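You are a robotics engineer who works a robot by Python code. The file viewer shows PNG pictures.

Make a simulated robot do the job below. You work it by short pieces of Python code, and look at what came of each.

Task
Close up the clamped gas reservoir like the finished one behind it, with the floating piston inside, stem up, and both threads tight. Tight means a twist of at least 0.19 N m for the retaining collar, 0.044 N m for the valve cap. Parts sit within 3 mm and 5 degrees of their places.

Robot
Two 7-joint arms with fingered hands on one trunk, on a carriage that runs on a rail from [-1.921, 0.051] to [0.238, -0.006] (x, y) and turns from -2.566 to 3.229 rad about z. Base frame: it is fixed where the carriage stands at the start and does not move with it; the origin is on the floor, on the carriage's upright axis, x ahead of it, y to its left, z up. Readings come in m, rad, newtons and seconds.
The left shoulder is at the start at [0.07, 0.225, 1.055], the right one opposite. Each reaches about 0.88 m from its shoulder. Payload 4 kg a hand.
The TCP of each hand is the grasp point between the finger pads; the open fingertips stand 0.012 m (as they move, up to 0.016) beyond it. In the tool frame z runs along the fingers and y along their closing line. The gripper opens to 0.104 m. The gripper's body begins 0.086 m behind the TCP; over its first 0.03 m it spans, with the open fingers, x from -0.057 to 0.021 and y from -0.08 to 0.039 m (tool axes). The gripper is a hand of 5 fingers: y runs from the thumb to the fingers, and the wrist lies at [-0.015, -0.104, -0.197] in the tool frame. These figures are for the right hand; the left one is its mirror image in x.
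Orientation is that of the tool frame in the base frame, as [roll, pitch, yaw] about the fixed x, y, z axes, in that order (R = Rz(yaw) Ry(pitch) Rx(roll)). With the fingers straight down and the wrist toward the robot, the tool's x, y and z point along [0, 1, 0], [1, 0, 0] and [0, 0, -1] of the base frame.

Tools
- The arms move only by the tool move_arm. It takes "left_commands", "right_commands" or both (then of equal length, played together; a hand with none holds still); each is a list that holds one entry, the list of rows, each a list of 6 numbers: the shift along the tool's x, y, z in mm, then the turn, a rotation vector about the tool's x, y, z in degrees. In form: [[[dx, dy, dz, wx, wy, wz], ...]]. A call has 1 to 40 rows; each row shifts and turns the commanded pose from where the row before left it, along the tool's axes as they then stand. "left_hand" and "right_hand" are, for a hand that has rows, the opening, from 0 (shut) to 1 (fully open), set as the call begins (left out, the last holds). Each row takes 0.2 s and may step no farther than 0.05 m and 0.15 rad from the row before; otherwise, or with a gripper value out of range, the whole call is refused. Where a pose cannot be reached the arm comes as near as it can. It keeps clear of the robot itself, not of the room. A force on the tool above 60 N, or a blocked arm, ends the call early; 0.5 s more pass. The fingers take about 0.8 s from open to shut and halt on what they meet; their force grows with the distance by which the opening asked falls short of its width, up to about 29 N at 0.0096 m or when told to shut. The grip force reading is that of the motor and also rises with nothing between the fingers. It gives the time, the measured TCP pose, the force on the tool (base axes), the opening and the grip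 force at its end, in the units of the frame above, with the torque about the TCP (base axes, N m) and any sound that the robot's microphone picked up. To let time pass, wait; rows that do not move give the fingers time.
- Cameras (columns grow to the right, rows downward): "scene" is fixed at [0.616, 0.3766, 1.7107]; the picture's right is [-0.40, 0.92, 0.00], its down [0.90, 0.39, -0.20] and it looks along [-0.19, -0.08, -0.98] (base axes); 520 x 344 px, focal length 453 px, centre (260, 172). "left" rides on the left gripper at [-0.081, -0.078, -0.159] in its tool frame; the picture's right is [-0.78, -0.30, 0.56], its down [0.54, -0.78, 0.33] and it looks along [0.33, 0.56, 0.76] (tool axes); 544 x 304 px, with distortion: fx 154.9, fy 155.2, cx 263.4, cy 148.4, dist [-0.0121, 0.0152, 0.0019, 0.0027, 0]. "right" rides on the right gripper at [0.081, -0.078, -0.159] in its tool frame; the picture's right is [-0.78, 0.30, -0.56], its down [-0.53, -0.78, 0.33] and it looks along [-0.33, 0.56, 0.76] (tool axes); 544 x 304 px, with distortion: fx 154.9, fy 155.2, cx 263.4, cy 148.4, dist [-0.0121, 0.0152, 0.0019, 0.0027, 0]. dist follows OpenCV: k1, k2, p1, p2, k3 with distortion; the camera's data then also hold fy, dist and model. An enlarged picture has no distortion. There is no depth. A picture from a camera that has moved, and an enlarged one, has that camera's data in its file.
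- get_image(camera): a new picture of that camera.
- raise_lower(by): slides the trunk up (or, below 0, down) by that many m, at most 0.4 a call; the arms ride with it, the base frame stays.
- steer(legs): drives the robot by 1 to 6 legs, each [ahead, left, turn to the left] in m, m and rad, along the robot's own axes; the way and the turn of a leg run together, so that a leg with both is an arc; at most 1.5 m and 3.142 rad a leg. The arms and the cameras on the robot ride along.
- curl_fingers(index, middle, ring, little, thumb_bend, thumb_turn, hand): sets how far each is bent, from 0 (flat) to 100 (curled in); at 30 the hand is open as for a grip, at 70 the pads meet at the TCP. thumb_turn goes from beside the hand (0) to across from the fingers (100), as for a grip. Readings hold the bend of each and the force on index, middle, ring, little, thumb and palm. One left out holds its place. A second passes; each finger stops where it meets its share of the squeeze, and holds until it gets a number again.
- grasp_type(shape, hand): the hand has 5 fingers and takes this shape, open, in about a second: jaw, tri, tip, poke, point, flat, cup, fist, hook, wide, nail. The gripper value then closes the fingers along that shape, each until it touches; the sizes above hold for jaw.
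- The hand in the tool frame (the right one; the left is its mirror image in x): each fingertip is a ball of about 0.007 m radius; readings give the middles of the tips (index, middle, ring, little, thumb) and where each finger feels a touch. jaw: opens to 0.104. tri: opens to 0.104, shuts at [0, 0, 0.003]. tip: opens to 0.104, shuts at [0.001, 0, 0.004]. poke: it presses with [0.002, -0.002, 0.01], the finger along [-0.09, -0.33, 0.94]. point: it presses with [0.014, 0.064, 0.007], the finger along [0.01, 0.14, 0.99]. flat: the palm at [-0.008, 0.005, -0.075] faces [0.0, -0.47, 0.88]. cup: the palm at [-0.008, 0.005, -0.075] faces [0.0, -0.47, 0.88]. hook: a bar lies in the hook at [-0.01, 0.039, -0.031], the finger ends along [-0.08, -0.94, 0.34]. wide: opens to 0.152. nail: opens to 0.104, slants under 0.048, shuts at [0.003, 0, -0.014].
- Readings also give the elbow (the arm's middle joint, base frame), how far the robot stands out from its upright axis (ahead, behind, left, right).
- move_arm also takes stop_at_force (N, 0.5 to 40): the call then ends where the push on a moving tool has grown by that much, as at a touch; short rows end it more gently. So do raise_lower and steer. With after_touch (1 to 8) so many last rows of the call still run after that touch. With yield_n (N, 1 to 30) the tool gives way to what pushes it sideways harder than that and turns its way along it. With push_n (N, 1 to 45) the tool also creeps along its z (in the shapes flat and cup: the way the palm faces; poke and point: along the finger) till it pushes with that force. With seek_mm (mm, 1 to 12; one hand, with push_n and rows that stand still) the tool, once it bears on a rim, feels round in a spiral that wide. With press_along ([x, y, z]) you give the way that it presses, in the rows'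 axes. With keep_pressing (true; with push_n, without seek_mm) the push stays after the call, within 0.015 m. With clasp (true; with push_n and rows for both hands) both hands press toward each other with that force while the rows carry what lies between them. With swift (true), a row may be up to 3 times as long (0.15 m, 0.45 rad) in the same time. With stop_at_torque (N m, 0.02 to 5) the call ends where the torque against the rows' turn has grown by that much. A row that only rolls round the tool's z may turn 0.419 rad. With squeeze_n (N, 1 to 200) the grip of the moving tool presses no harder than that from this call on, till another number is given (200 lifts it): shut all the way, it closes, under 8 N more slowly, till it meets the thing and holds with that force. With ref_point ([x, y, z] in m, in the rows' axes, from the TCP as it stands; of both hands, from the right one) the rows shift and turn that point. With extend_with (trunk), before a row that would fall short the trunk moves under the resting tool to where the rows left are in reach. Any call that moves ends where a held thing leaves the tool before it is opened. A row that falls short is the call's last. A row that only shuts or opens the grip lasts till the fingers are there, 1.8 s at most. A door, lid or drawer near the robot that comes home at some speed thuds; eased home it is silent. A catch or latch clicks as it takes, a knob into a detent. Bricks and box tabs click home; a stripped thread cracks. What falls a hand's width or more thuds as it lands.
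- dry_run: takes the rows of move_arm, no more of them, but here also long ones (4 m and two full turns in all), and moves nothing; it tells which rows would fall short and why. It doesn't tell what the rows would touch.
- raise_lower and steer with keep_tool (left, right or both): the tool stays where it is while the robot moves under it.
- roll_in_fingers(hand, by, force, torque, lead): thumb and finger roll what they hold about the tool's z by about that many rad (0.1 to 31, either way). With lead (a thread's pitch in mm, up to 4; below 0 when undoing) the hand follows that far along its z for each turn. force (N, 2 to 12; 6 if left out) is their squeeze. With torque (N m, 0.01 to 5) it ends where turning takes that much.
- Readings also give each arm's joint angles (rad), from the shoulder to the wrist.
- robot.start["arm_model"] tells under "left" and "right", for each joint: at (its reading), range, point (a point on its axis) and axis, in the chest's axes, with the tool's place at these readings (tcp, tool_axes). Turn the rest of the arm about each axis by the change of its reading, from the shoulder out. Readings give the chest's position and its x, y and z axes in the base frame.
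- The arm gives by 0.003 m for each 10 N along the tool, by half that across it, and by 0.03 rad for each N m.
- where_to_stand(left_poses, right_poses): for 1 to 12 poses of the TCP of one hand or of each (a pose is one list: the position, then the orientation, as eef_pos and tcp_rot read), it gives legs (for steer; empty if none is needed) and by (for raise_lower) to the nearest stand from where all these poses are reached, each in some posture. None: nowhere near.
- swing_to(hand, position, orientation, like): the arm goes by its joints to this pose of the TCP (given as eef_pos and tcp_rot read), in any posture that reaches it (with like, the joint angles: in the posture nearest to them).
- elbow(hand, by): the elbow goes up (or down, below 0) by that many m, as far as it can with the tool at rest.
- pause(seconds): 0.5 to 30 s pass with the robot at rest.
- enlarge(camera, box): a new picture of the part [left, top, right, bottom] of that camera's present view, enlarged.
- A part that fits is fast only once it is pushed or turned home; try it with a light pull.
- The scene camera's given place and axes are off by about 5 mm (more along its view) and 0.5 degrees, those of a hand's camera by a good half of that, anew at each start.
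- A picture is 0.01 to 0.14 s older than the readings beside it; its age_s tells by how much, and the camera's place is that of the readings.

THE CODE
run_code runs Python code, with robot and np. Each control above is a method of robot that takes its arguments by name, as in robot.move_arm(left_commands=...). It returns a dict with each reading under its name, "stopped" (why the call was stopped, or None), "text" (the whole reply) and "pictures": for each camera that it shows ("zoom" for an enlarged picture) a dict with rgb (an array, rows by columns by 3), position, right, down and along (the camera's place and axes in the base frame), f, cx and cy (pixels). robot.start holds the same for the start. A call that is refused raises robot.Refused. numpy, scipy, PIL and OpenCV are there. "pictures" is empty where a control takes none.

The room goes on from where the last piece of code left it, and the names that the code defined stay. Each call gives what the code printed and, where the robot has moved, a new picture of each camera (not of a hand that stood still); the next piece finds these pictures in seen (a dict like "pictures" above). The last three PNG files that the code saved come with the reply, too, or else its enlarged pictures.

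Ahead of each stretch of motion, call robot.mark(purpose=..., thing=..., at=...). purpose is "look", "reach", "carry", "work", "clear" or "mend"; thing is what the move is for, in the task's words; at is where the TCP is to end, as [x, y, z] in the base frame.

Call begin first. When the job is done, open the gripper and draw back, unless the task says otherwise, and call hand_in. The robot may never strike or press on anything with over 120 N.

Request:
begin()

```text
The code runs in /workdir/runs/start0.
clock: 0.0
left_eef_pos: [0.4096, 0.4327, 1.0593]
left_tcp_rot: [-3.141, -0.001, 1.569]
left_ft_force: [-0.2, -0.1, 1.2]
left_wrist_torque: [0.03, 0.01, 0.01]
left_opening: 0.1038
left_grasp_force: 0.1
left_shape: jaw
left_bend: [30.0, 30.0, 30.0, 30.0, 30.0, 97.0]
left_finger forces: [0.0, 0.1, 0.0, 0.0, 0.0, 0.0]
left_fingertips: [[-0.0063, 0.0587, 0.0026], [0.0102, 0.0592, 0.0039], [0.0281, 0.0597, 0.0003], [0.0425, 0.0567, -0.0192], [0.0004, -0.0592, 0.0019]]
left_joint angles: [0.106, 1.529, 0.627, 2.035, 1.578, -1.665, 0.442]
left_elbow: [0.0862, 0.5668, 1.0528]
right_eef_pos: [0.5123, 0.0948, 1.0693]
right_tcp_rot: [-3.14, 0.0, 1.573]
right_ft_force: [0.3, 0.1, 0.2]
right_wrist_torque: [-0.02, -0.04, 0.01]
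right_opening: 0.1034
right_grasp_force: 0.1
right_shape: jaw
right_bend: [30.0, 30.0, 30.0, 30.0, 30.0, 97.0]
right_finger forces: [0.0, 0.0, 0.1, 0.1, 0.0, 0.0]
right_fingertips: [[0.0058, 0.0579, 0.0035], [-0.0115, 0.0586, 0.0048], [-0.028, 0.0597, 0.0002], [-0.0424, 0.0566, -0.0193], [-0.0003, -0.0588, 0.0024]]
right_joint angles: [1.695, -0.028, -1.054, 1.541, 0.972, -2.011, 1.29]
right_elbow: [0.4041, -0.198, 1.1077]
trunk travel left (down, up): [-0.55, 0.39]
robot x, y, heading: [0.0007, 0.0007, -0.003]
stands out: [0.588, 2.144, 0.631, 0.288]
chest position: [-0.0005, 0.0008, 1.0541]
chest axes: [[1.0, 0.0, 0.0], [0.0, 1.0, 0.0], [0.0, 0.0, 1.0]]
at 0 s; pictures: scene, right, left
```

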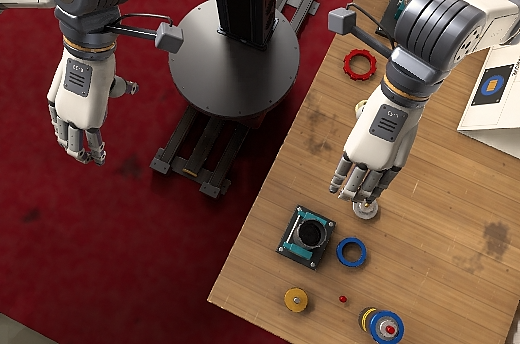

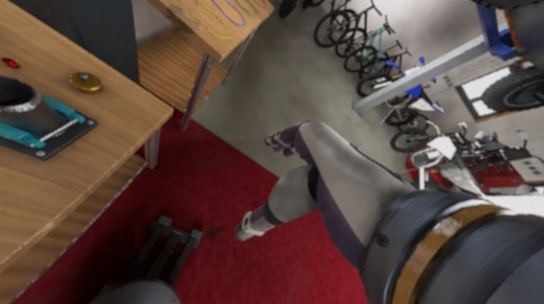

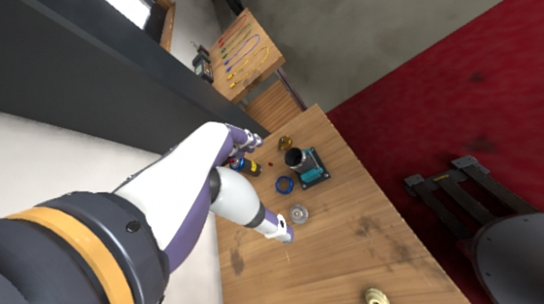

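```python
import numpy as np
from PIL import Image
print(robot.start.keys())
for k,v in robot.start['pictures'].items():
    print(k,{a:b for a,b in v.items() if a!='rgb'})
print(robot.start['arm_model'])
z=robot.enlarge(camera='scene',box=[260,180,430,344])
print({a:b for a,b in z['pictures']['zoom'].items() if a!='rgb'}, z['pictures']['zoom']['rgb'].shape)
z2=robot.enlarge(camera='left',box=[215,120,345,240])
z3=robot.enlarge(camera='right',box=[0,40,140,180])
```

```text
dict_keys(['stopped', 'text', 'clock', 'left_eef_pos', 'left_tcp_rot', 'left_ft_force', 'left_wrist_torque', 'left_opening', 'left_grasp_force', 'left_shape', 'left_bend', 'left_finger forces', 'left_fingertips', 'left_joint angles', 'left_elbow', 'right_eef_pos', 'right_tcp_rot', 'right_ft_force', 'right_wrist_torque', 'right_opening', 'right_grasp_force', 'right_shape', 'right_bend', 'right_finger forces', 'right_fingertips', 'right_joint angles', 'right_elbow', 'trunk travel left (down, up)', 'robot x, y, heading', 'stands out', 'chest position', 'chest axes', 'pictures', 'arm_model'])
scene {'position': array([0.616 , 0.3766, 1.7107]), 'right': array([-0.403 ,  0.9152,  0.    ]), 'down': array([ 0.8963,  0.3946, -0.2024]), 'along': array([-0.1853, -0.0816, -0.9793]), 'f': 453.1, 'cx': 260.0, 'cy': 172.0, 'age_s': 0.053}
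right {'position': array([0.4353, 0.1764, 1.2276]), 'right': array([ 0.2957, -0.7766,  0.5563]), 'down': array([-0.7777, -0.5339, -0.332 ]), 'along': array([ 0.5547, -0.3344, -0.7619]), 'f': 154.9, 'cx': 263.4, 'cy': 148.4, 'fy': 155.2, 'dist': array([-0.0121,  0.0152,  0.0019,  0.0027,  0.    ]), 'model': 'radial', 'age_s': 0.034}
left {'position': array([0.3307, 0.3515, 1.2173]), 'right': array([-0.2964, -0.7762, -0.5566]), 'down': array([-0.7761,  0.5354, -0.3332]), 'along': array([ 0.5566,  0.3332, -0.7611]), 'f': 154.9, 'cx': 263.4, 'cy': 148.4, 'fy': 155.2, 'dist': array([-0.0121,  0.0152,  0.0019,  0.0027,  0.    ]), 'model': 'radial', 'age_s': 0.055}
{'left': {'at': [0.10612, 1.52926, 0.62745, 2.03523, 1.5783, -1.6647, 0.44122], 'range': [[-1.15192, 2.96706], [-0.40143, 2.56563], [-2.56563, 2.56563], [0.03491, 2.51327], [-2.86234, 2.86234], [-2.00713, 2.00713], [-3.00197, 3.00197]], 'point': [[0.07, 0.155, 0.0], [0.07, 0.225, 0.0], [0.0704, 0.3269, -0.0042], [0.0863, 0.5652, -0.0006], [0.1609, 0.5397, 0.0678], [0.305, 0.447, 0.2019], [0.3381, 0.447, 0.158]], 'axis': [[0.0, -1.0, 0.0], [0.9944, 0.0, 0.106], [-0.0044, -0.9991, 0.0413], [0.6695, -0.0336, -0.7421], [-0.6622, 0.4257, -0.6167], [-0.3417, -0.904, -0.2571], [-0.6019, 0.0003, 0.7986]], 'slides': [False, False, False, False, False, False, False], 'tcp': [0.4094, 0.432, 0.0047], 'tool_axes': [[0.0007, 1.0, 0.0001], [1.0, -0.0007, 0.0001], [0.0001, 0.0001, -1.0]]}, 'right': {'at': [1.69524, -0.02705, -1.05453, 1.54113, 0.9718, -2.0101, 1.29067], 'range': [[-1.15192, 2.96706], [-0.40143, 2.56563], [-2.56563, 2.56563], [0.03491, 2.51327], [-2.86234, 2.86234], [-2.00713, 2.00713], [-3.00197, 3.00197]], 'point': [[0.07, -0.155, 0.0], [0.07, -0.225, 0.0], [0.1712, -0.2222, 0.0127], [0.4055, -0.1984, 0.052], [0.4198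, -0.1093, 0.1044], [0.4077, 0.08, 0.211], [0.4408, 0.0799, 0.1671]], 'axis': [[0.0, -1.0, 0.0], [0.1242, 0.0, -0.9923], [0.9919, 0.0271, 0.1242], [-0.0947, -0.4934, 0.8646], [-0.0553, 0.8698, 0.4903], [0.7675, -0.277, 0.578], [0.6015, -0.0004, -0.7989]], 'slides': [False, False, False, False, False, False, False], 'tcp': [0.5121, 0.0949, 0.0137], 'tool_axes': [[0.0007, 1.0, 0.0], [1.0, -0.0007, -0.0004], [-0.0004, 0.0, -1.0]]}}
{'position': array([0.616 , 0.3766, 1.7107]), 'right': array([-0.403 ,  0.9152,  0.    ]), 'down': array([ 0.8963,  0.3946, -0.2024]), 'along': array([-0.1853, -0.0816, -0.9793]), 'f': 950.4, 'cx': 81.7, 'cy': -16.8, 'age_s': 0.053} (344, 520, 3)
at 0 s; pictures: 002_zoom.png, 003_zoom.png, 004_zoom.png
```

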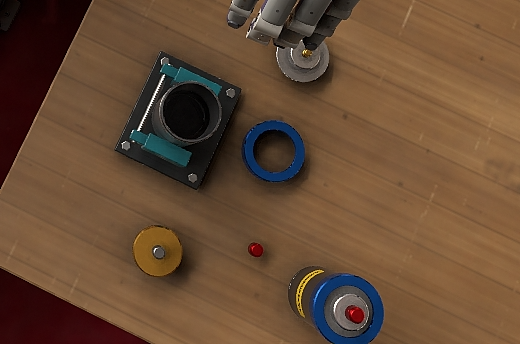

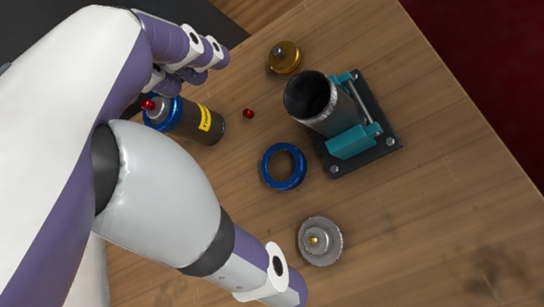

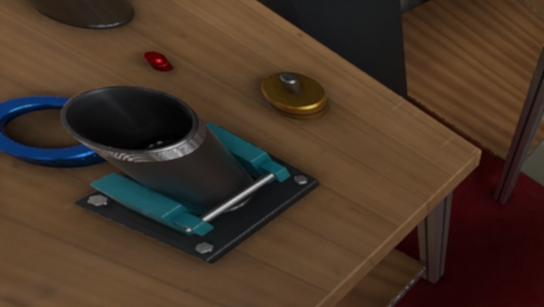

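```python
def show(z,name,scale=2):
    p=z['pictures']['zoom']
    im=Image.fromarray(p['rgb']); im=im.resize((im.width*scale,im.height*scale),Image.LANCZOS); im.save(name); return p
Z={}
Z['s1']=show(robot.enlarge(camera='scene',box=[270,195,380,275]),'s1.png')
Z['s2']=show(robot.enlarge(camera='scene',box=[335,290,420,344]),'s2.png')
Z['s3']=show(robot.enlarge(camera='scene',box=[275,270,360,326]),'s3.png')
for k in Z: print(k,{a:b for a,b in Z[k].items() if a!='rgb'})
```

```text
s1 {'position': array([0.616 , 0.3766, 1.7107]), 'right': array([-0.403 ,  0.9152,  0.    ]), 'down': array([ 0.8963,  0.3946, -0.2024]), 'along': array([-0.1853, -0.0816, -0.9793]), 'f': 1948.4, 'cx': -19.5, 'cy': -98.9, 'age_s': 0.053}
s2 {'position': array([0.616 , 0.3766, 1.7107]), 'right': array([-0.403 ,  0.9152,  0.    ]), 'down': array([ 0.8963,  0.3946, -0.2024]), 'along': array([-0.1853, -0.0816, -0.9793]), 'f': 2772.0, 'cx': -458.8, 'cy': -708.2, 'age_s': 0.053}
s3 {'position': array([0.616 , 0.3766, 1.7107]), 'right': array([-0.403 ,  0.9152,  0.    ]), 'down': array([ 0.8963,  0.3946, -0.2024]), 'along': array([-0.1853, -0.0816, -0.9793]), 'f': 2772.0, 'cx': -91.8, 'cy': -598.8, 'age_s': 0.053}
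at 0 s; pictures: s1.png, s2.png, s3.png
```

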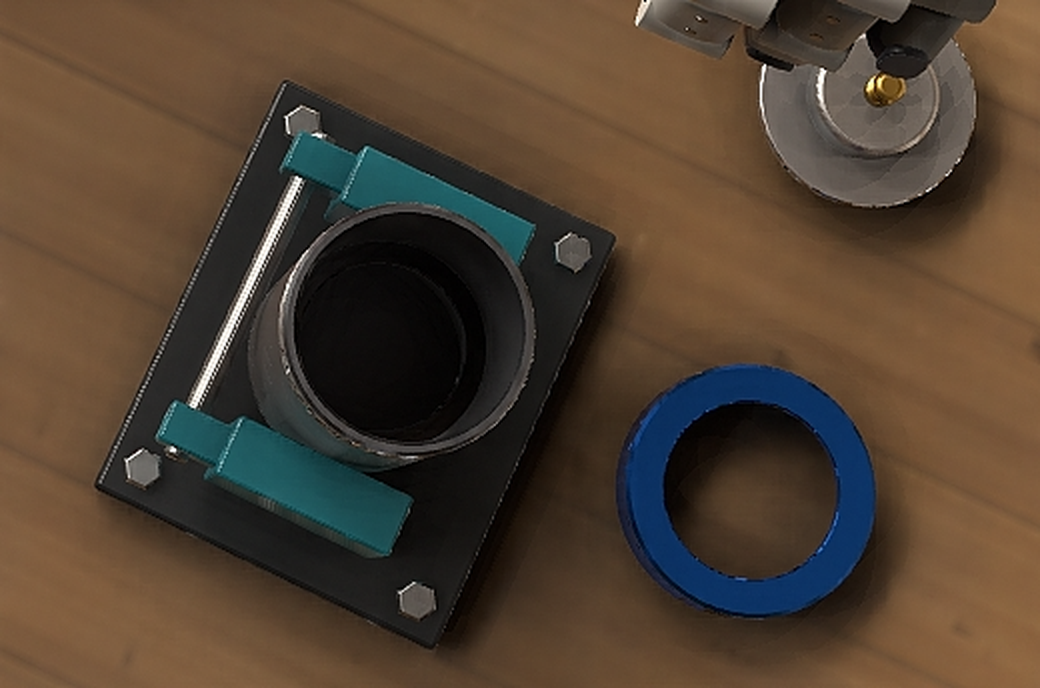

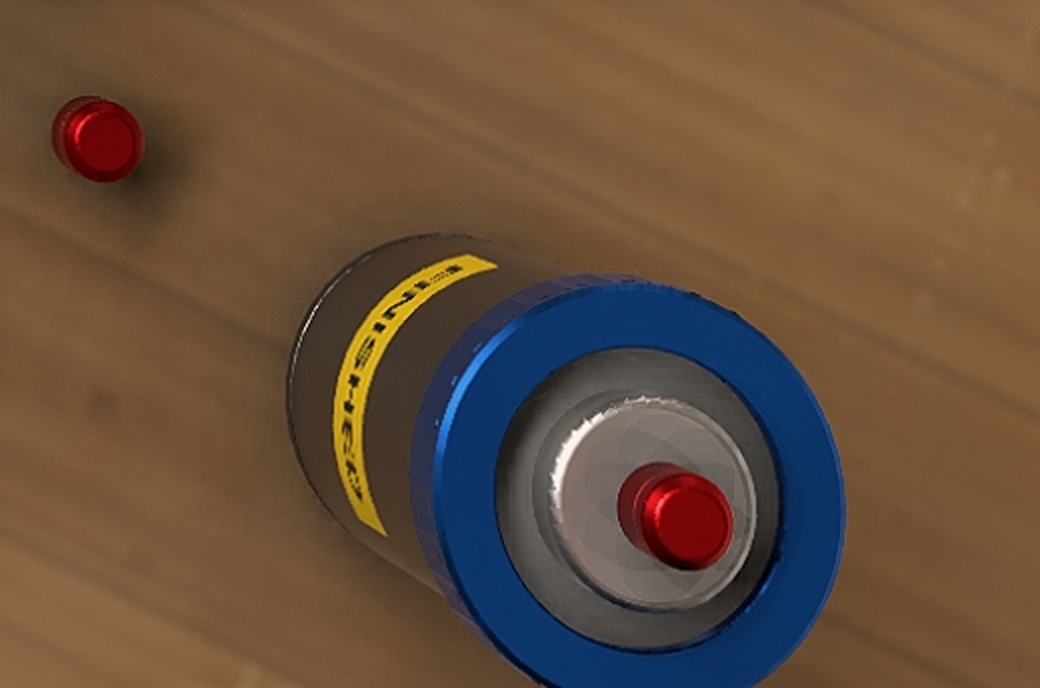

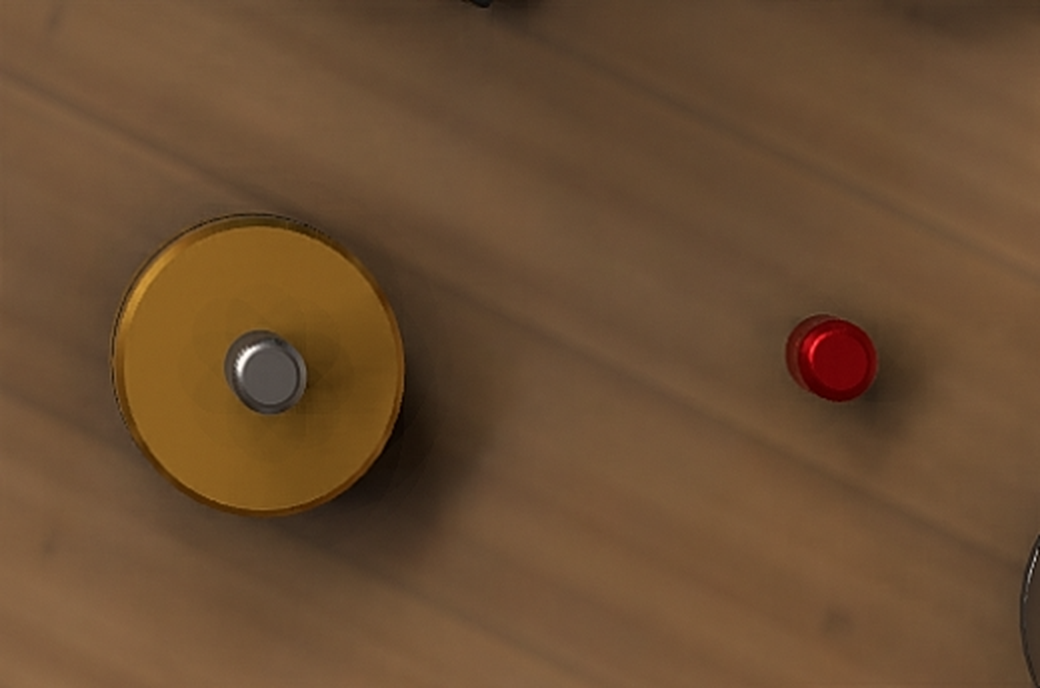

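```python
Z['l1']=show(robot.enlarge(camera='left',box=[255,135,345,186]),'l1.png')
Z['l2']=show(robot.enlarge(camera='left',box=[215,145,285,190]),'l2.png')
Z['l3']=show(robot.enlarge(camera='left',box=[260,175,340,230]),'l3.png')
for k in ['l1','l2','l3']: print(k,{a:b for a,b in Z[k].items() if a!='rgb'})
```

```text
l1 {'position': array([0.3307, 0.3515, 1.2173]), 'right': array([-0.2964, -0.7762, -0.5566]), 'down': array([-0.7761,  0.5354, -0.3332]), 'along': array([ 0.5566,  0.3332, -0.7611]), 'f': 931.9, 'cx': 52.1, 'cy': 81.1, 'age_s': 0.055}
l2 {'position': array([0.3307, 0.3515, 1.2173]), 'right': array([-0.2964, -0.7762, -0.5566]), 'down': array([-0.7761,  0.5354, -0.3332]), 'along': array([ 0.5566,  0.3332, -0.7611]), 'f': 1057.5, 'cx': 364.1, 'cy': 23.3, 'age_s': 0.055}
l3 {'position': array([0.3307, 0.3515, 1.2173]), 'right': array([-0.2964, -0.7762, -0.5566]), 'down': array([-0.7761,  0.5354, -0.3332]), 'along': array([ 0.5566,  0.3332, -0.7611]), 'f': 865.6, 'cx': 68.3, 'cy': -147.7, 'age_s': 0.055}
at 0 s; pictures: l1.png, l2.png, l3.png
```

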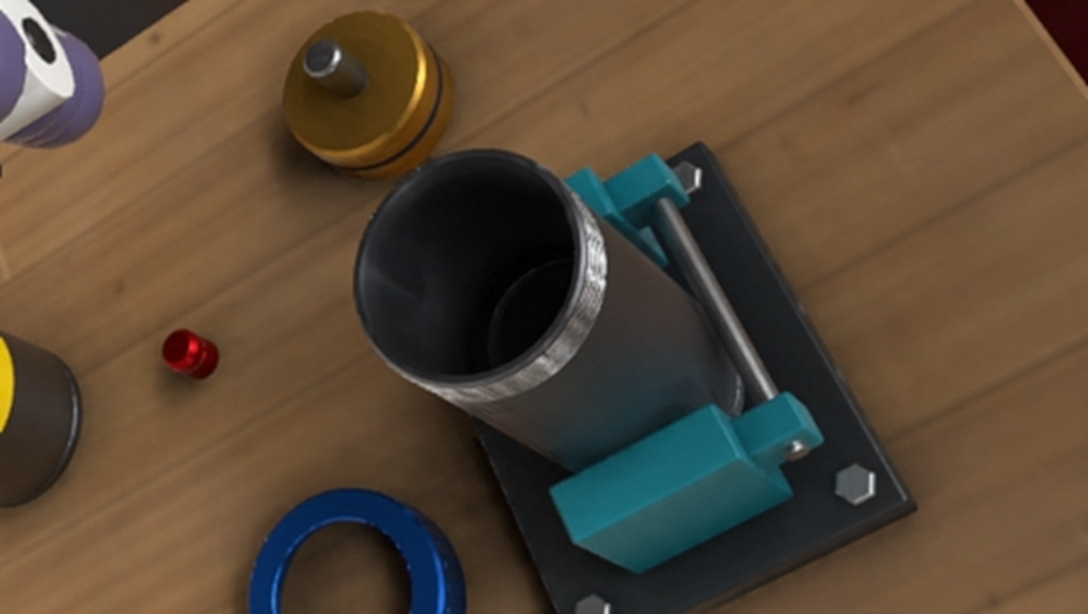

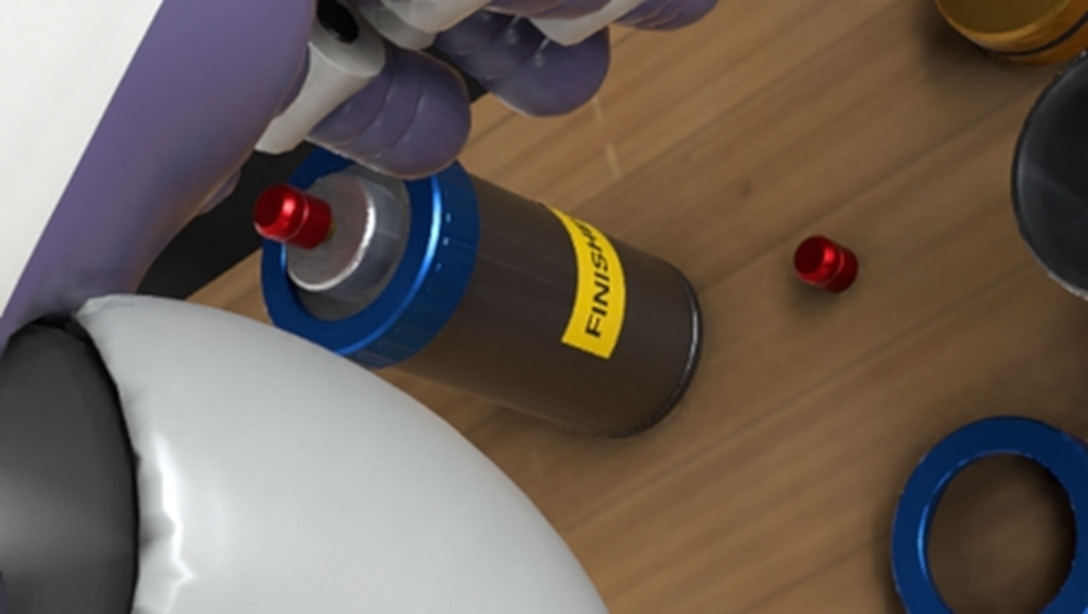

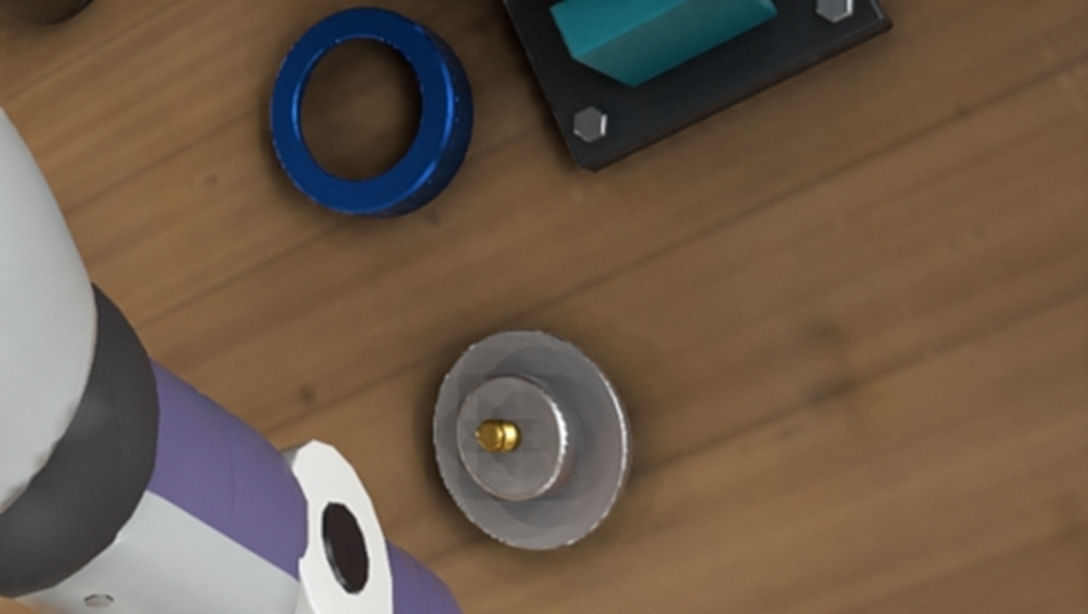

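```python
Z['r1']=show(robot.enlarge(camera='right',box=[0,65,100,165]),'r1.png')
Z['r2']=show(robot.enlarge(camera='right',box=[55,60,125,100]),'r2.png')
Z['r3']=show(robot.enlarge(camera='right',box=[0,45,60,85]),'r3.png')
for k in ['r1','r2','r3']: print(k,{a:b for a,b in Z[k].items() if a!='rgb'})
```

```text
r1 {'position': array([0.4353, 0.1764, 1.2276]), 'right': array([ 0.2957, -0.7766,  0.5563]), 'down': array([-0.7777, -0.5339, -0.332 ]), 'along': array([ 0.5547, -0.3344, -0.7619]), 'f': 478.3, 'cx': 908.4, 'cy': 256.9, 'age_s': 0.034}
r2 {'position': array([0.4353, 0.1764, 1.2276]), 'right': array([ 0.2957, -0.7766,  0.5563]), 'down': array([-0.7777, -0.5339, -0.332 ]), 'along': array([ 0.5547, -0.3344, -0.7619]), 'f': 1163.8, 'cx': 1564.3, 'cy': 666.5, 'age_s': 0.034}
r3 {'position': array([0.4353, 0.1764, 1.2276]), 'right': array([ 0.2957, -0.7766,  0.5563]), 'down': array([-0.7777, -0.5339, -0.332 ]), 'along': array([ 0.5547, -0.3344, -0.7619]), 'f': 1166.6, 'cx': 1951.2, 'cy': 758.7, 'age_s': 0.034}
at 0 s; pictures: r1.png, r2.png, r3.png
```

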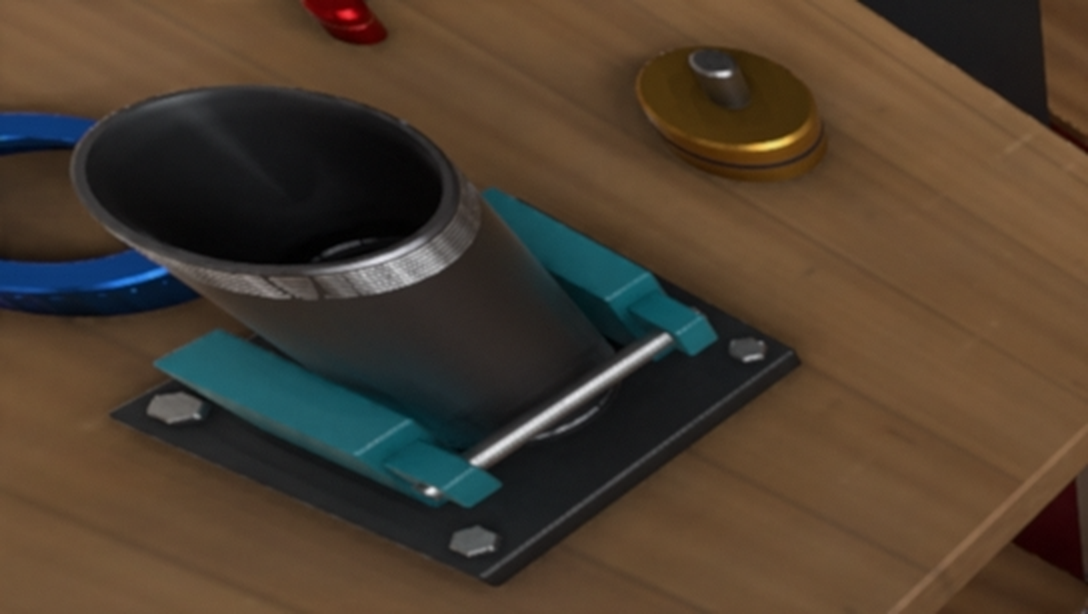

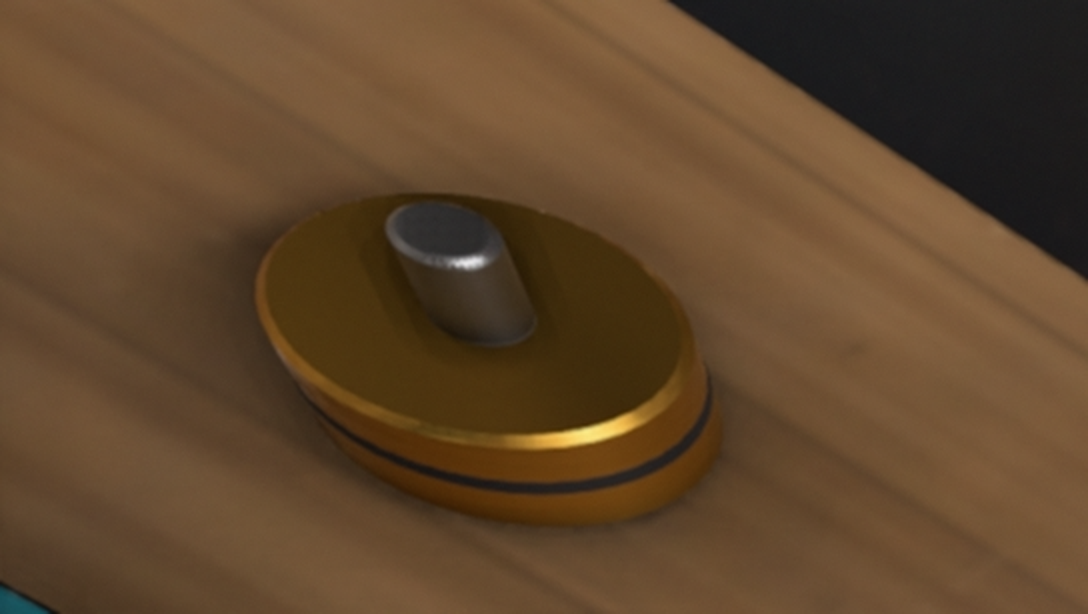

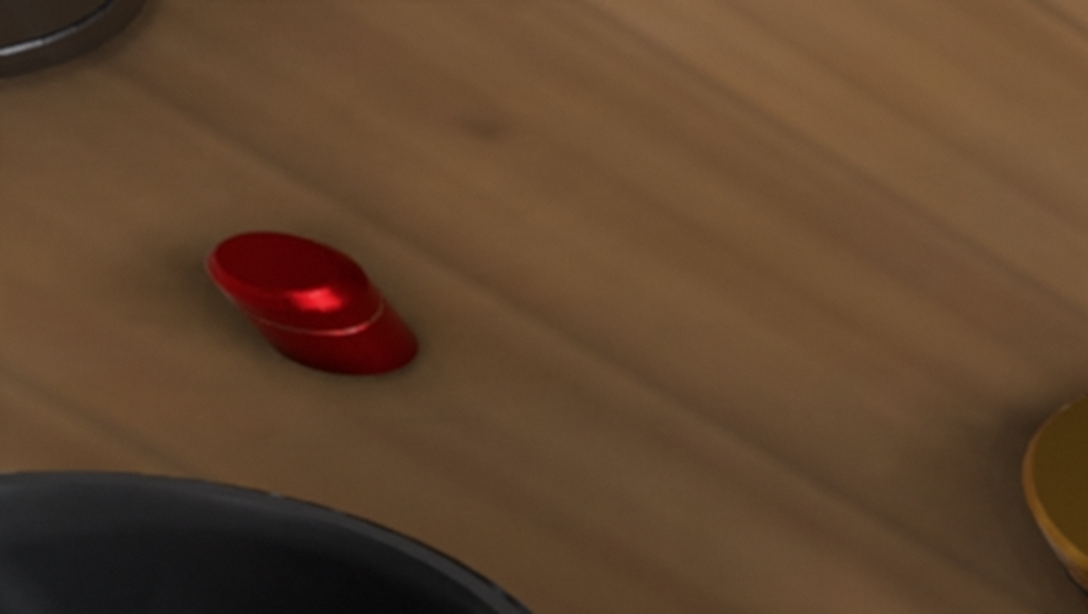

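```python
def ray(p,u,v,s=2):
    u=u/s;v=v/s
    d=np.array(p['along'])+np.array(p['right'])*(u-p['cx'])/p['f']+np.array(p['down'])*(v-p['cy'])/p.get('fy',p['f'])
    return np.array(p['position']),d/np.linalg.norm(d)
def tri(obs):
    A=np.zeros((3,3));b=np.zeros(3);R=[]
    for k,u,v in obs:
        o,d=ray(Z[k],u,v);M=np.eye(3)-np.outer(d,d);A+=M;b+=M@o;R.append((o,M))
    x=np.linalg.solve(A,b)
    return x.round(4),[round(float(np.linalg.norm(M@(x-o)))*1000,1) for o,M in R]
def proj(p,X,s=2):
    d=np.asarray(X)-np.array(p['position']);z=d@np.array(p['along'])
    return np.stack([(p['cx']+p['f']*(d@np.array(p['right']))/z)*s,(p['cy']+p['f']*(d@np.array(p['down']))/z)*s],-1)
def onz(k,u,v,z):
    o,d=ray(Z[k],u,v);return o+d*(z-o[2])/d[2]
print('stem top',tri([('s3',271,375),('l1',322,57),('r2',441,230)]))
print('stem top LR',tri([('l1',322,57),('r2',441,230)]))
print('red top',tri([('s3',838,359),('l1',180,349),('r3',282,262)]))
print('red top LR',tri([('l1',180,349),('r3',282,262)]))
print('bolt1',tri([('s1',302,121),('l1',855,483),('r1',474,540)]))
print('bolt2',tri([('s1',141,467),('l1',686,178),('r1',747,348)]))
print('bolt3',tri([('s1',573,251),('l3',590,123),('r1',175,407)]))
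print('valve',tri([('s1',888,88),('l3',490,435)]))
print('fin red',tri([('s2',692,522),('l2',274,209)]))
print('collar',tri([('s1',753,489),('l3',358,109)]))
print('tube',tri([('s1',408,330),('l1',470,267),('r1',266,179)]))
```

```text
stem top (array([0.6474, 0.4721, 0.7698]), [1.2, 3.6, 3.1])
stem top LR (array([0.643 , 0.4691, 0.7763]), [3.0, 3.0])
red top (array([0.6071, 0.5624, 0.7398]), [1.6, 4.0, 3.6])
red top LR (array([0.6032, 0.5585, 0.7464]), [3.5, 3.5])
bolt1 (array([0.4715, 0.4058, 0.7418]), [1.5, 3.6, 2.5])
bolt2 (array([0.5658, 0.403 , 0.7411]), [1.5, 3.8, 3.0])
bolt3 (array([0.4737, 0.4801, 0.7403]), [1.7, 3.8, 2.8])
valve (array([0.4081, 0.5358, 0.7508]), [0.2, 0.2])
fin red (array([0.6249, 0.6353, 0.8672]), [0.0, 0.0])
collar (array([0.5108, 0.544 , 0.7309]), [0.6, 0.6])
tube (array([0.5198, 0.4417, 0.8526]), [2.4, 4.0, 3.4])
at 0 s; pictures: none, as the robot has not moved
```

```python
def showg(z,name,g=0.45,scale=2):
    p=z['pictures']['zoom']
    a=(255*(p['rgb']/255.)**g).astype(np.uint8)
    im=Image.fromarray(a); im=im.resize((im.width*scale,im.height*scale),Image.LANCZOS); im.save(name); return p
Z['s4']=showg(robot.enlarge(camera='scene',box=[290,212,335,255]),'s4.png')
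Z['l4']=showg(robot.enlarge(camera='left',box=[280,143,315,175]),'l4.png')
Z['r4']=showg(robot.enlarge(camera='right',box=[0,72,50,115]),'r4.png')
```

```text
at 0 s; pictures: s4.png, l4.png, r4.png
```

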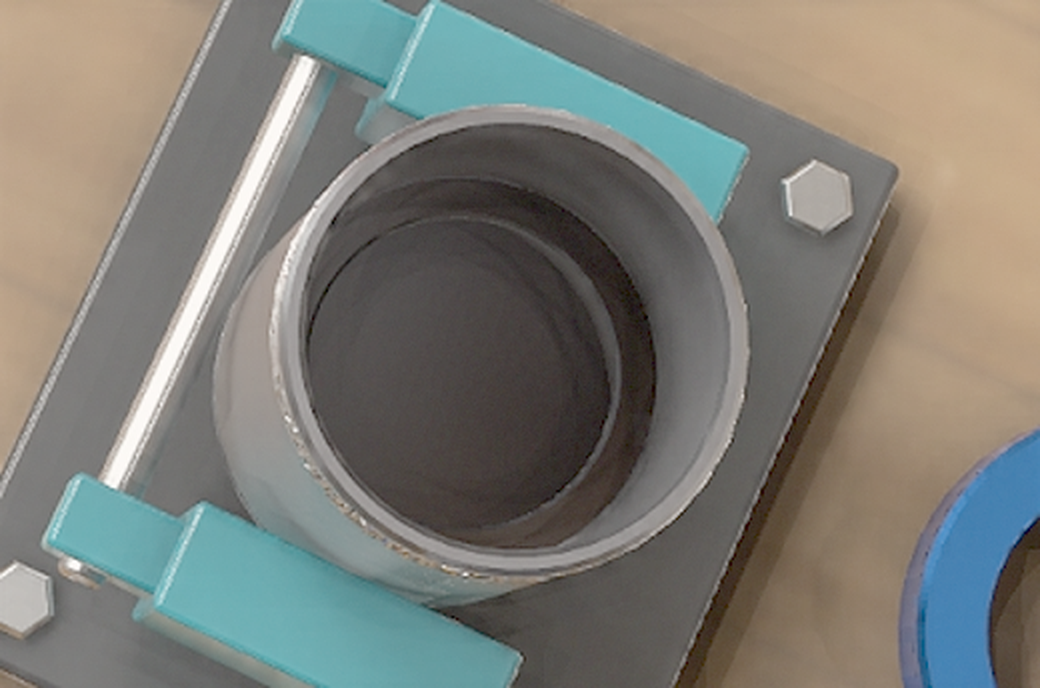

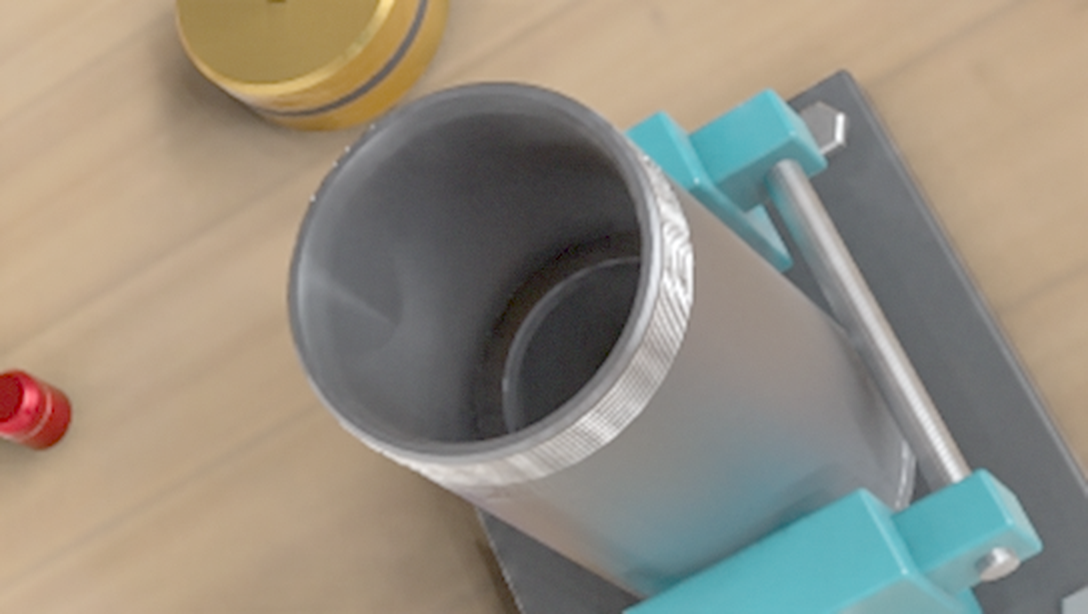

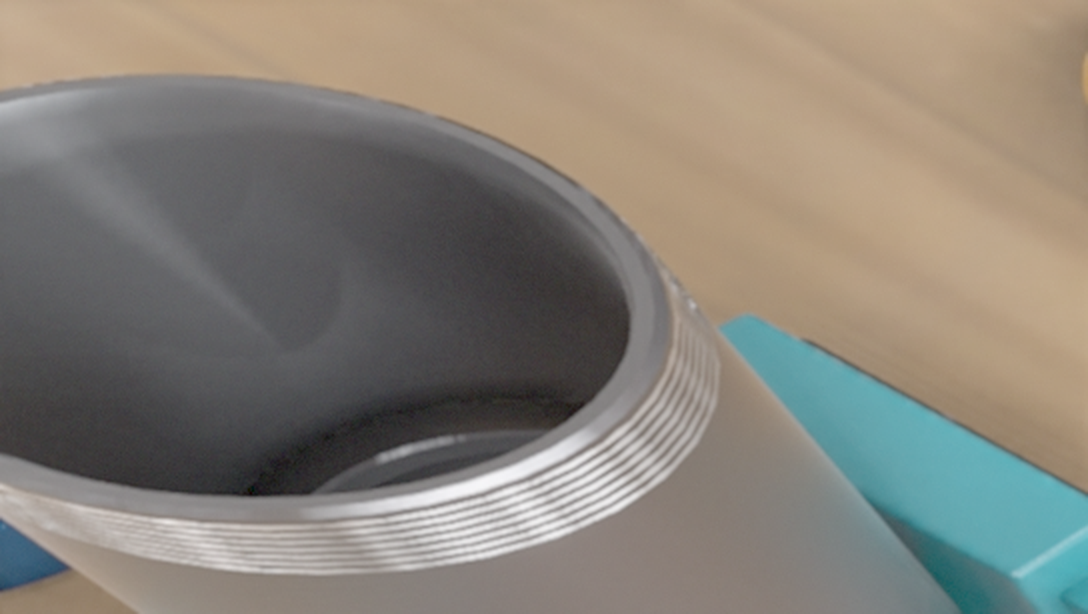

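```python
from scipy.optimize import least_squares
from scipy.spatial.transform import Rotation as Rot
def camof(k): return {'s':'scene','l':'left','r':'right'}[k[0]]
CE={'scene':np.zeros(6),'left':np.zeros(6),'right':np.zeros(6)}
def corr(p,e):
    Rm=np.stack([p['right'],p['down'],p['along']],1)
    U,_,Vt=np.linalg.svd(Rm);Rm=U@Vt
    pos=np.array(p['position'])+Rm@e[:3]
    R2=Rm@Rot.from_rotvec(e[3:]).as_matrix()
    q=dict(p);q.update(position=pos,right=R2[:,0],down=R2[:,1],along=R2[:,2]);return q
def C(k,ce=None): return corr(Z[k],(ce or CE)[camof(k)])
TH=np.linspace(0,2*np.pi,241)
def circ(c,r): return np.stack([c[0]+r*np.cos(TH),c[1]+r*np.sin(TH),np.full_like(TH,c[2])],1)
def cres(p,c,r,pts):
    P=proj(p,circ(c,r));pts=np.asarray(pts,float);out=[]
    A=P[:-1];B=P[1:];AB=B-A;L=(AB**2).sum(1);cen=A.mean(0)
    for q in pts:
        t=np.clip(((q-A)*AB).sum(1)/L,0,1);N=A+AB*t[:,None];d=np.linalg.norm(q-N,axis=1);i=d.argmin()
        n=np.array([AB[i,1],-AB[i,0]]);n/=np.linalg.norm(n)
        if n@(A[i]-cen)<0:n=-n
        out.append(n@(q-N[i]))
    return np.array(out)
PTS={'stem':[('s3',271,375),('l1',322,57),('r2',441,230)],
'red':[('s3',838,359),('l1',180,349),('l2',815,258),('r3',282,262)],
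'b1':[('s1',302,121),('l1',855,483),('r1',474,540)],
'b2':[('s1',141,467),('l1',686,178),('r1',747,348)],
'b3':[('s1',573,251),('l3',590,123),('r1',175,407)],
'valve':[('s1',888,88),('l3',490,435)],
'finred':[('s2',692,522),('l2',274,209)],
}
# circles: name:(axis name, z0, r0, {img:pts})
AX={'tube':[0.5198,0.4417],'piston':[0.6474,0.4721],'collar':[0.5108,0.544],'cap':[0.408,0.5358],'fin':[0.625,0.635]}
CIR={
'tube_in':('tube',0.853,0.0255,{'s4':[(515,122),(729,340),(520,547),(303,330),(665,186),(668,490),(368,180),(365,482)],
   'l4':[(640,240),(600,355),(520,428),(440,444),(340,398),(302,300),(350,180),(490,96)],
   'r4':[(630,320),(560,426),(350,492),(150,489),(20,460),(180,87)]}),
'ledge_out':('tube',0.79,0.0255,{'s4':[(470,178),(560,200),(630,270),(656,370),(635,465),(380,197)],
   'l4':[(610,235),(540,270),(490,335),(474,400)],'r4':[(500,392),(400,398),(310,435),(255,478)]}),
'ledge_in':('tube',0.79,0.020,{'s4':[(460,216),(550,243),(610,315),(620,385),(590,468),(380,240),(325,300)],
   'l4':[(625,259),(560,285),(512,345),(504,400)],'r4':[(520,430),(450,437),(380,458),(325,487)]}),
'pist_top':('piston',0.75,0.0232,{'s3':[(262,225),(403,370),(265,512),(122,365),(165,266),(363,270),(363,470),(165,470)],
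   'r2':[(266,285),(420,195),(600,236),(682,340),(540,433),(350,388)]}),
'col_in':('collar',0.731,0.0218,{'s1':[(753,401),(840,490),(750,579),(664,490)],'l3':[(362,38),(422,105),(358,181),(299,115)]}),
'fin_in':('fin',0.84,0.0218,{'s2':[(630,347),(781,500),(640,654),(495,495)],'l2':[(411,225),(395,280),(330,321),(288,270)]}),
'boss':('cap',0.74,0.015,{'s1':[(818,95),(878,154),(940,100)],'l3':[(458,432),(510,376),(567,438),(518,500)]}),
'flange':('cap',0.725,0.027,{'s1':[(761,100),(868,207),(976,100)],'l3':[(433,430),(525,331),(628,440),(540,548)]}),
}
def bundle(PTS,CIR,AX,sig=2.0,verbose=True):
    names=[];x0=[]
    idx={}
    def add(n,v):
        idx[n]=slice(len(x0),len(x0)+len(v));x0.extend(v)
    for c in CE: add('ce_'+c,CE[c])
    for n,o in PTS.items(): add('p_'+n,tri(o)[0])
    for n,a in AX.items(): add('a_'+n,a)
    for n,(a,z,r,o) in CIR.items(): add('c_'+n,[z,r])
    def f(x):
        ce={c:x[idx['ce_'+c]] for c in CE};res=[]
        res+=list(ce['scene']/np.array([.004,.004,.007,.007,.007,.007]))
        for c in ('left','right'): res+=list(ce[c]/np.array([.0022]*3+[.004]*3))
        cache={}
        def G(k):
            if k not in cache: cache[k]=C(k,ce)
            return cache[k]
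        for n,o in PTS.items():
            for k,u,v in o: res+=list((proj(G(k),x[idx['p_'+n]])-[u,v])/sig)
        for n,(a,z,r,o) in CIR.items():
            zz,rr=x[idx['c_'+n]];c=[*x[idx['a_'+a]],zz]
            for k,pts in o.items(): res+=list(cres(G(k),c,rr,pts)/sig)
        return np.array(res)
    s=least_squares(f,np.array(x0,float),x_scale=0.001,loss='soft_l1',max_nfev=40)
    cov=np.linalg.pinv(s.jac.T@s.jac);sd=np.sqrt(np.diag(cov))
    out={n:s.x[i] for n,i in idx.items()}
    if verbose:
        print('rms',np.sqrt((s.fun**2).mean()))
        for n,i in idx.items(): print(n,s.x[i].round(4),'+-',(sd[i]*1000).round(1))
    return out
B=bundle(PTS,CIR,AX)
```

```text
rms 0.8995015853114458
ce_scene [-0.0003  0.0014  0.0031  0.0059 -0.0035 -0.0062] +- [2.2 2.7 6.  2.7 2.2 3.7]
ce_left [-0.0003  0.0004 -0.0001  0.0081 -0.0026 -0.0004] +- [1.7 1.9 1.7 4.  3.3 2.9]
ce_right [ 0.0005  0.0002 -0.     -0.0038  0.0025 -0.0027] +- [1.9 1.6 1.7 3.5 3.  3.9]
p_stem [0.6441 0.4673 0.777 ] +- [3.3 3.  6.3]
p_red [0.6039 0.5554 0.7487] +- [3.1 3.8 6.9]
p_b1 [0.4707 0.4014 0.7501] +- [2.1 2.3 6.5]
p_b2 [0.5638 0.3988 0.749 ] +- [2.6 2.4 6.6]
p_b3 [0.4727 0.4743 0.7495] +- [2.2 2.9 6.7]
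p_valve [0.4087 0.5268 0.7723] +- [2.2 3.4 6.6]
p_finred [0.6201 0.6268 0.8791] +- [3.2 4.4 5.2]
a_tube [0.5187 0.4373] +- [2.2 2.5]
a_piston [0.6444 0.4675] +- [3.3 3. ]
a_collar [0.5086 0.5357] +- [2.4 3.5]
a_cap [0.4082 0.527 ] +- [2.2 3.4]
a_fin [0.6204 0.6266] +- [3.2 4.5]
c_tube_in [0.8591 0.0247] +- [4.9 0.3]
c_ledge_out [0.8019 0.0238] +- [5.8 0.3]
c_ledge_in [0.8009 0.0193] +- [5.8 0.3]
c_pist_top [0.757  0.0227] +- [6.5 0.3]
c_col_in [0.7496 0.0211] +- [6.8 0.3]
c_fin_in [0.8528 0.0213] +- [5.5 0.3]
c_boss [0.7594 0.0149] +- [6.7 0.3]
c_flange [0.7484 0.0266] +- [6.9 0.4]
at 0 s; pictures: none, as the robot has not moved
```

```python
def Rrpy(r): return Rot.from_euler('xyz',r).as_matrix()
def Rpsi(deg):
    a=np.radians(deg);y=np.array([np.cos(a),np.sin(a),0]);z=np.array([0,0,-1.]);return np.stack([np.cross(y,z),y,z],1)
def psi_of(R): return np.degrees(np.arctan2(R[1,1],R[0,1]))
last=robot.start
def meas(h,r=None):
    r=r or last;return np.array(r[h+'_eef_pos'],float),Rrpy(r[h+'_tcp_rot'])
cmd={'left':(np.array([0.4096,0.4323,1.0595]),Rpsi(0)),'right':(np.array([0.5122,0.0949,1.069]),Rpsi(0))}
def rows_from(p,R,poses):
    rows=[]
    for q,Q in poses:
        rows.append([*(R.T@(q-p)*1000),*np.degrees(Rot.from_matrix(R.T@Q).as_rotvec())]);p,R=q,Q
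    return [[float(v) for v in r] for r in rows]
def path(p,R,wps,step=0.035,rstep=0.13,blend=0.03,n=None):
    # waypoints [(pos,R)], corners rounded, eased
    P=[np.array(p,float)]+[np.array(w[0],float) for w in wps];Rs=[R]+[w[1] for w in wps]
    D=[];DR=[]
    seg=[max(np.linalg.norm(P[i+1]-P[i]),Rot.from_matrix(Rs[i].T@Rs[i+1]).magnitude()*step/rstep,1e-6) for i in range(len(P)-1)]
    S=np.concatenate([[0],np.cumsum(seg)])
    def at(s):
        i=min(np.searchsorted(S,s,side='right')-1,len(seg)-1);t=(s-S[i])/seg[i]
        return P[i]+(P[i+1]-P[i])*t,Rs[i]@Rot.from_rotvec(Rot.from_matrix(Rs[i].T@Rs[i+1]).as_rotvec()*t).as_matrix()
    def sm(s):
        w=min(blend,s,S[-1]-s)
        if w<=1e-9: return at(s)
        return np.mean([at(x)[0] for x in np.linspace(s-w,s+w,11)],0),at(s)[1]
    n=n or max(2,int(np.ceil(S[-1]/step))+1)
    w=np.ones(n)
    if n>=3: w[0]=0.55;w[-1]=0.45
    ss=np.cumsum(w)/w.sum()*S[-1];ss[-1]=S[-1]
    return [sm(s) for s in ss]
def rep(r,h):
    p,R=meas(h,r)
    print('t',r['clock'],'stopped',r['stopped'],h,'pos',p.round(4),'psi %.1f'%psi_of(R),'z',R[:,2].round(3),'cmd-meas',((cmd[h][0]-p)*1000).round(1))
    print('  F',r[h+'_ft_force'],'T',r[h+'_wrist_torque'],'open',r[h+'_opening'],'grip',r[h+'_grasp_force'],'ff',r[h+'_finger forces'],'q',r[h+'_joint angles'])
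    known=set(robot.start.keys())
    for k in r:
        if k not in known: print('  ',k,':',r[k])
def go(h,wps,hand=None,step=0.035,rstep=0.13,blend=0.03,n=None,dry=False,extra=0,**kw):
    global last
    p,R=cmd[h];ps=path(p,R,wps,step,rstep,blend,n);rows=rows_from(p,R,ps)+[[0.]*6]*extra
    a={h+'_commands':[rows]}
    if dry:
        r=robot.dry_run(**a);print(r['text']);return r
    if hand is not None:a[h+'_hand']=float(hand)
    r=robot.move_arm(**a,**kw);last=r
    cmd[h]=ps[-1]
    rep(r,h)
    if r['stopped'] or 'push_n' in kw: cmd[h]=(meas(h,r)[0],ps[-1][1])
    return r
r=go('left',[([0.60,0.46,0.96],Rpsi(10)),([0.644,0.467,0.88],Rpsi(10)),([0.644,0.467,0.765],Rpsi(10))],dry=True)
r=go('left',[([0.519,0.437,0.95],Rpsi(0)),([0.519,0.437,0.85],Rpsi(90))],dry=True)
r=go('left',[([0.519,0.437,0.95],Rpsi(0)),([0.519,0.437,0.85],Rpsi(-90))],dry=True)
```

```text
every row is in reach
left fingertips at the last pose, as now bent (base frame): [[0.702, 0.47, 0.762], [0.7, 0.487, 0.761], [0.698, 0.504, 0.765], [0.693, 0.519, 0.784], [0.586, 0.456, 0.763]]
every row is in reach
left fingertips at the last pose, as now bent (base frame): [[0.525, 0.495, 0.848], [0.508, 0.496, 0.847], [0.491, 0.497, 0.851], [0.476, 0.494, 0.87], [0.519, 0.378, 0.849]]
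every row is in reach
left fingertips at the last pose, as now bent (base frame): [[0.513, 0.379, 0.848], [0.53, 0.378, 0.847], [0.547, 0.377, 0.851], [0.562, 0.38, 0.87], [0.519, 0.496, 0.849]]
at 0 s; pictures: scene
```

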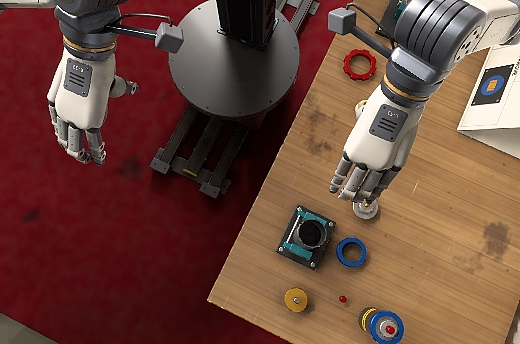

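```python
for ps in (100,130,150):
    print(ps);r=go('left',[([0.58,0.53,0.97],Rpsi(ps)),([0.604,0.555,0.745],Rpsi(ps))],dry=True)
def pose6(p,R): return [*map(float,p),*map(float,Rot.from_matrix(R).as_euler('xyz'))]
print(robot.where_to_stand(right_poses=[pose6([0.604,0.555,0.745],Rpsi(0)),pose6([0.519,0.437,0.89],Rpsi(0))])['text'])
print(robot.where_to_stand(left_poses=[pose6([0.604,0.555,0.745],Rpsi(140)),pose6([0.519,0.437,0.89],Rpsi(90))])['text'])
Z['sh']=show(robot.enlarge(camera='scene',box=[300,80,450,220]),'sh.png')
```

```text
100
every row is in reach
left fingertips at the last pose, as now bent (base frame): [[0.6, 0.613, 0.743], [0.583, 0.611, 0.742], [0.566, 0.609, 0.746], [0.552, 0.603, 0.765], [0.614, 0.496, 0.744]]
130
every row is in reach
left fingertips at the last pose, as now bent (base frame): [[0.571, 0.603, 0.743], [0.557, 0.593, 0.742], [0.544, 0.583, 0.746], [0.534, 0.571, 0.765], [0.642, 0.51, 0.744]]
150
left hand would fall short: row 26, 27 (row 26: joint 4 at its end (1 is at the shoulder); short by 0.02 m and 0.0 rad; no clear posture reaches the last pose from here; it does with the tool turned by [0.454, -0.262, 0.0] rad about the base axes; with extend_with the robot looks for a place from which the rows are in reach)
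left fingertips at the last pose, as now bent (base frame): [[0.557, 0.589, 0.742], [0.547, 0.574, 0.741], [0.538, 0.56, 0.745], [0.533, 0.546, 0.764], [0.655, 0.525, 0.743]]
legs: [[0.065, -0.0017, 0.0], [0.0, 0.0, 1.571]]
by: 0.0
legs: [[0.1697, -0.0045, 0.0]]
by: 0.0
at 0 s; pictures: scene, sh.png
```

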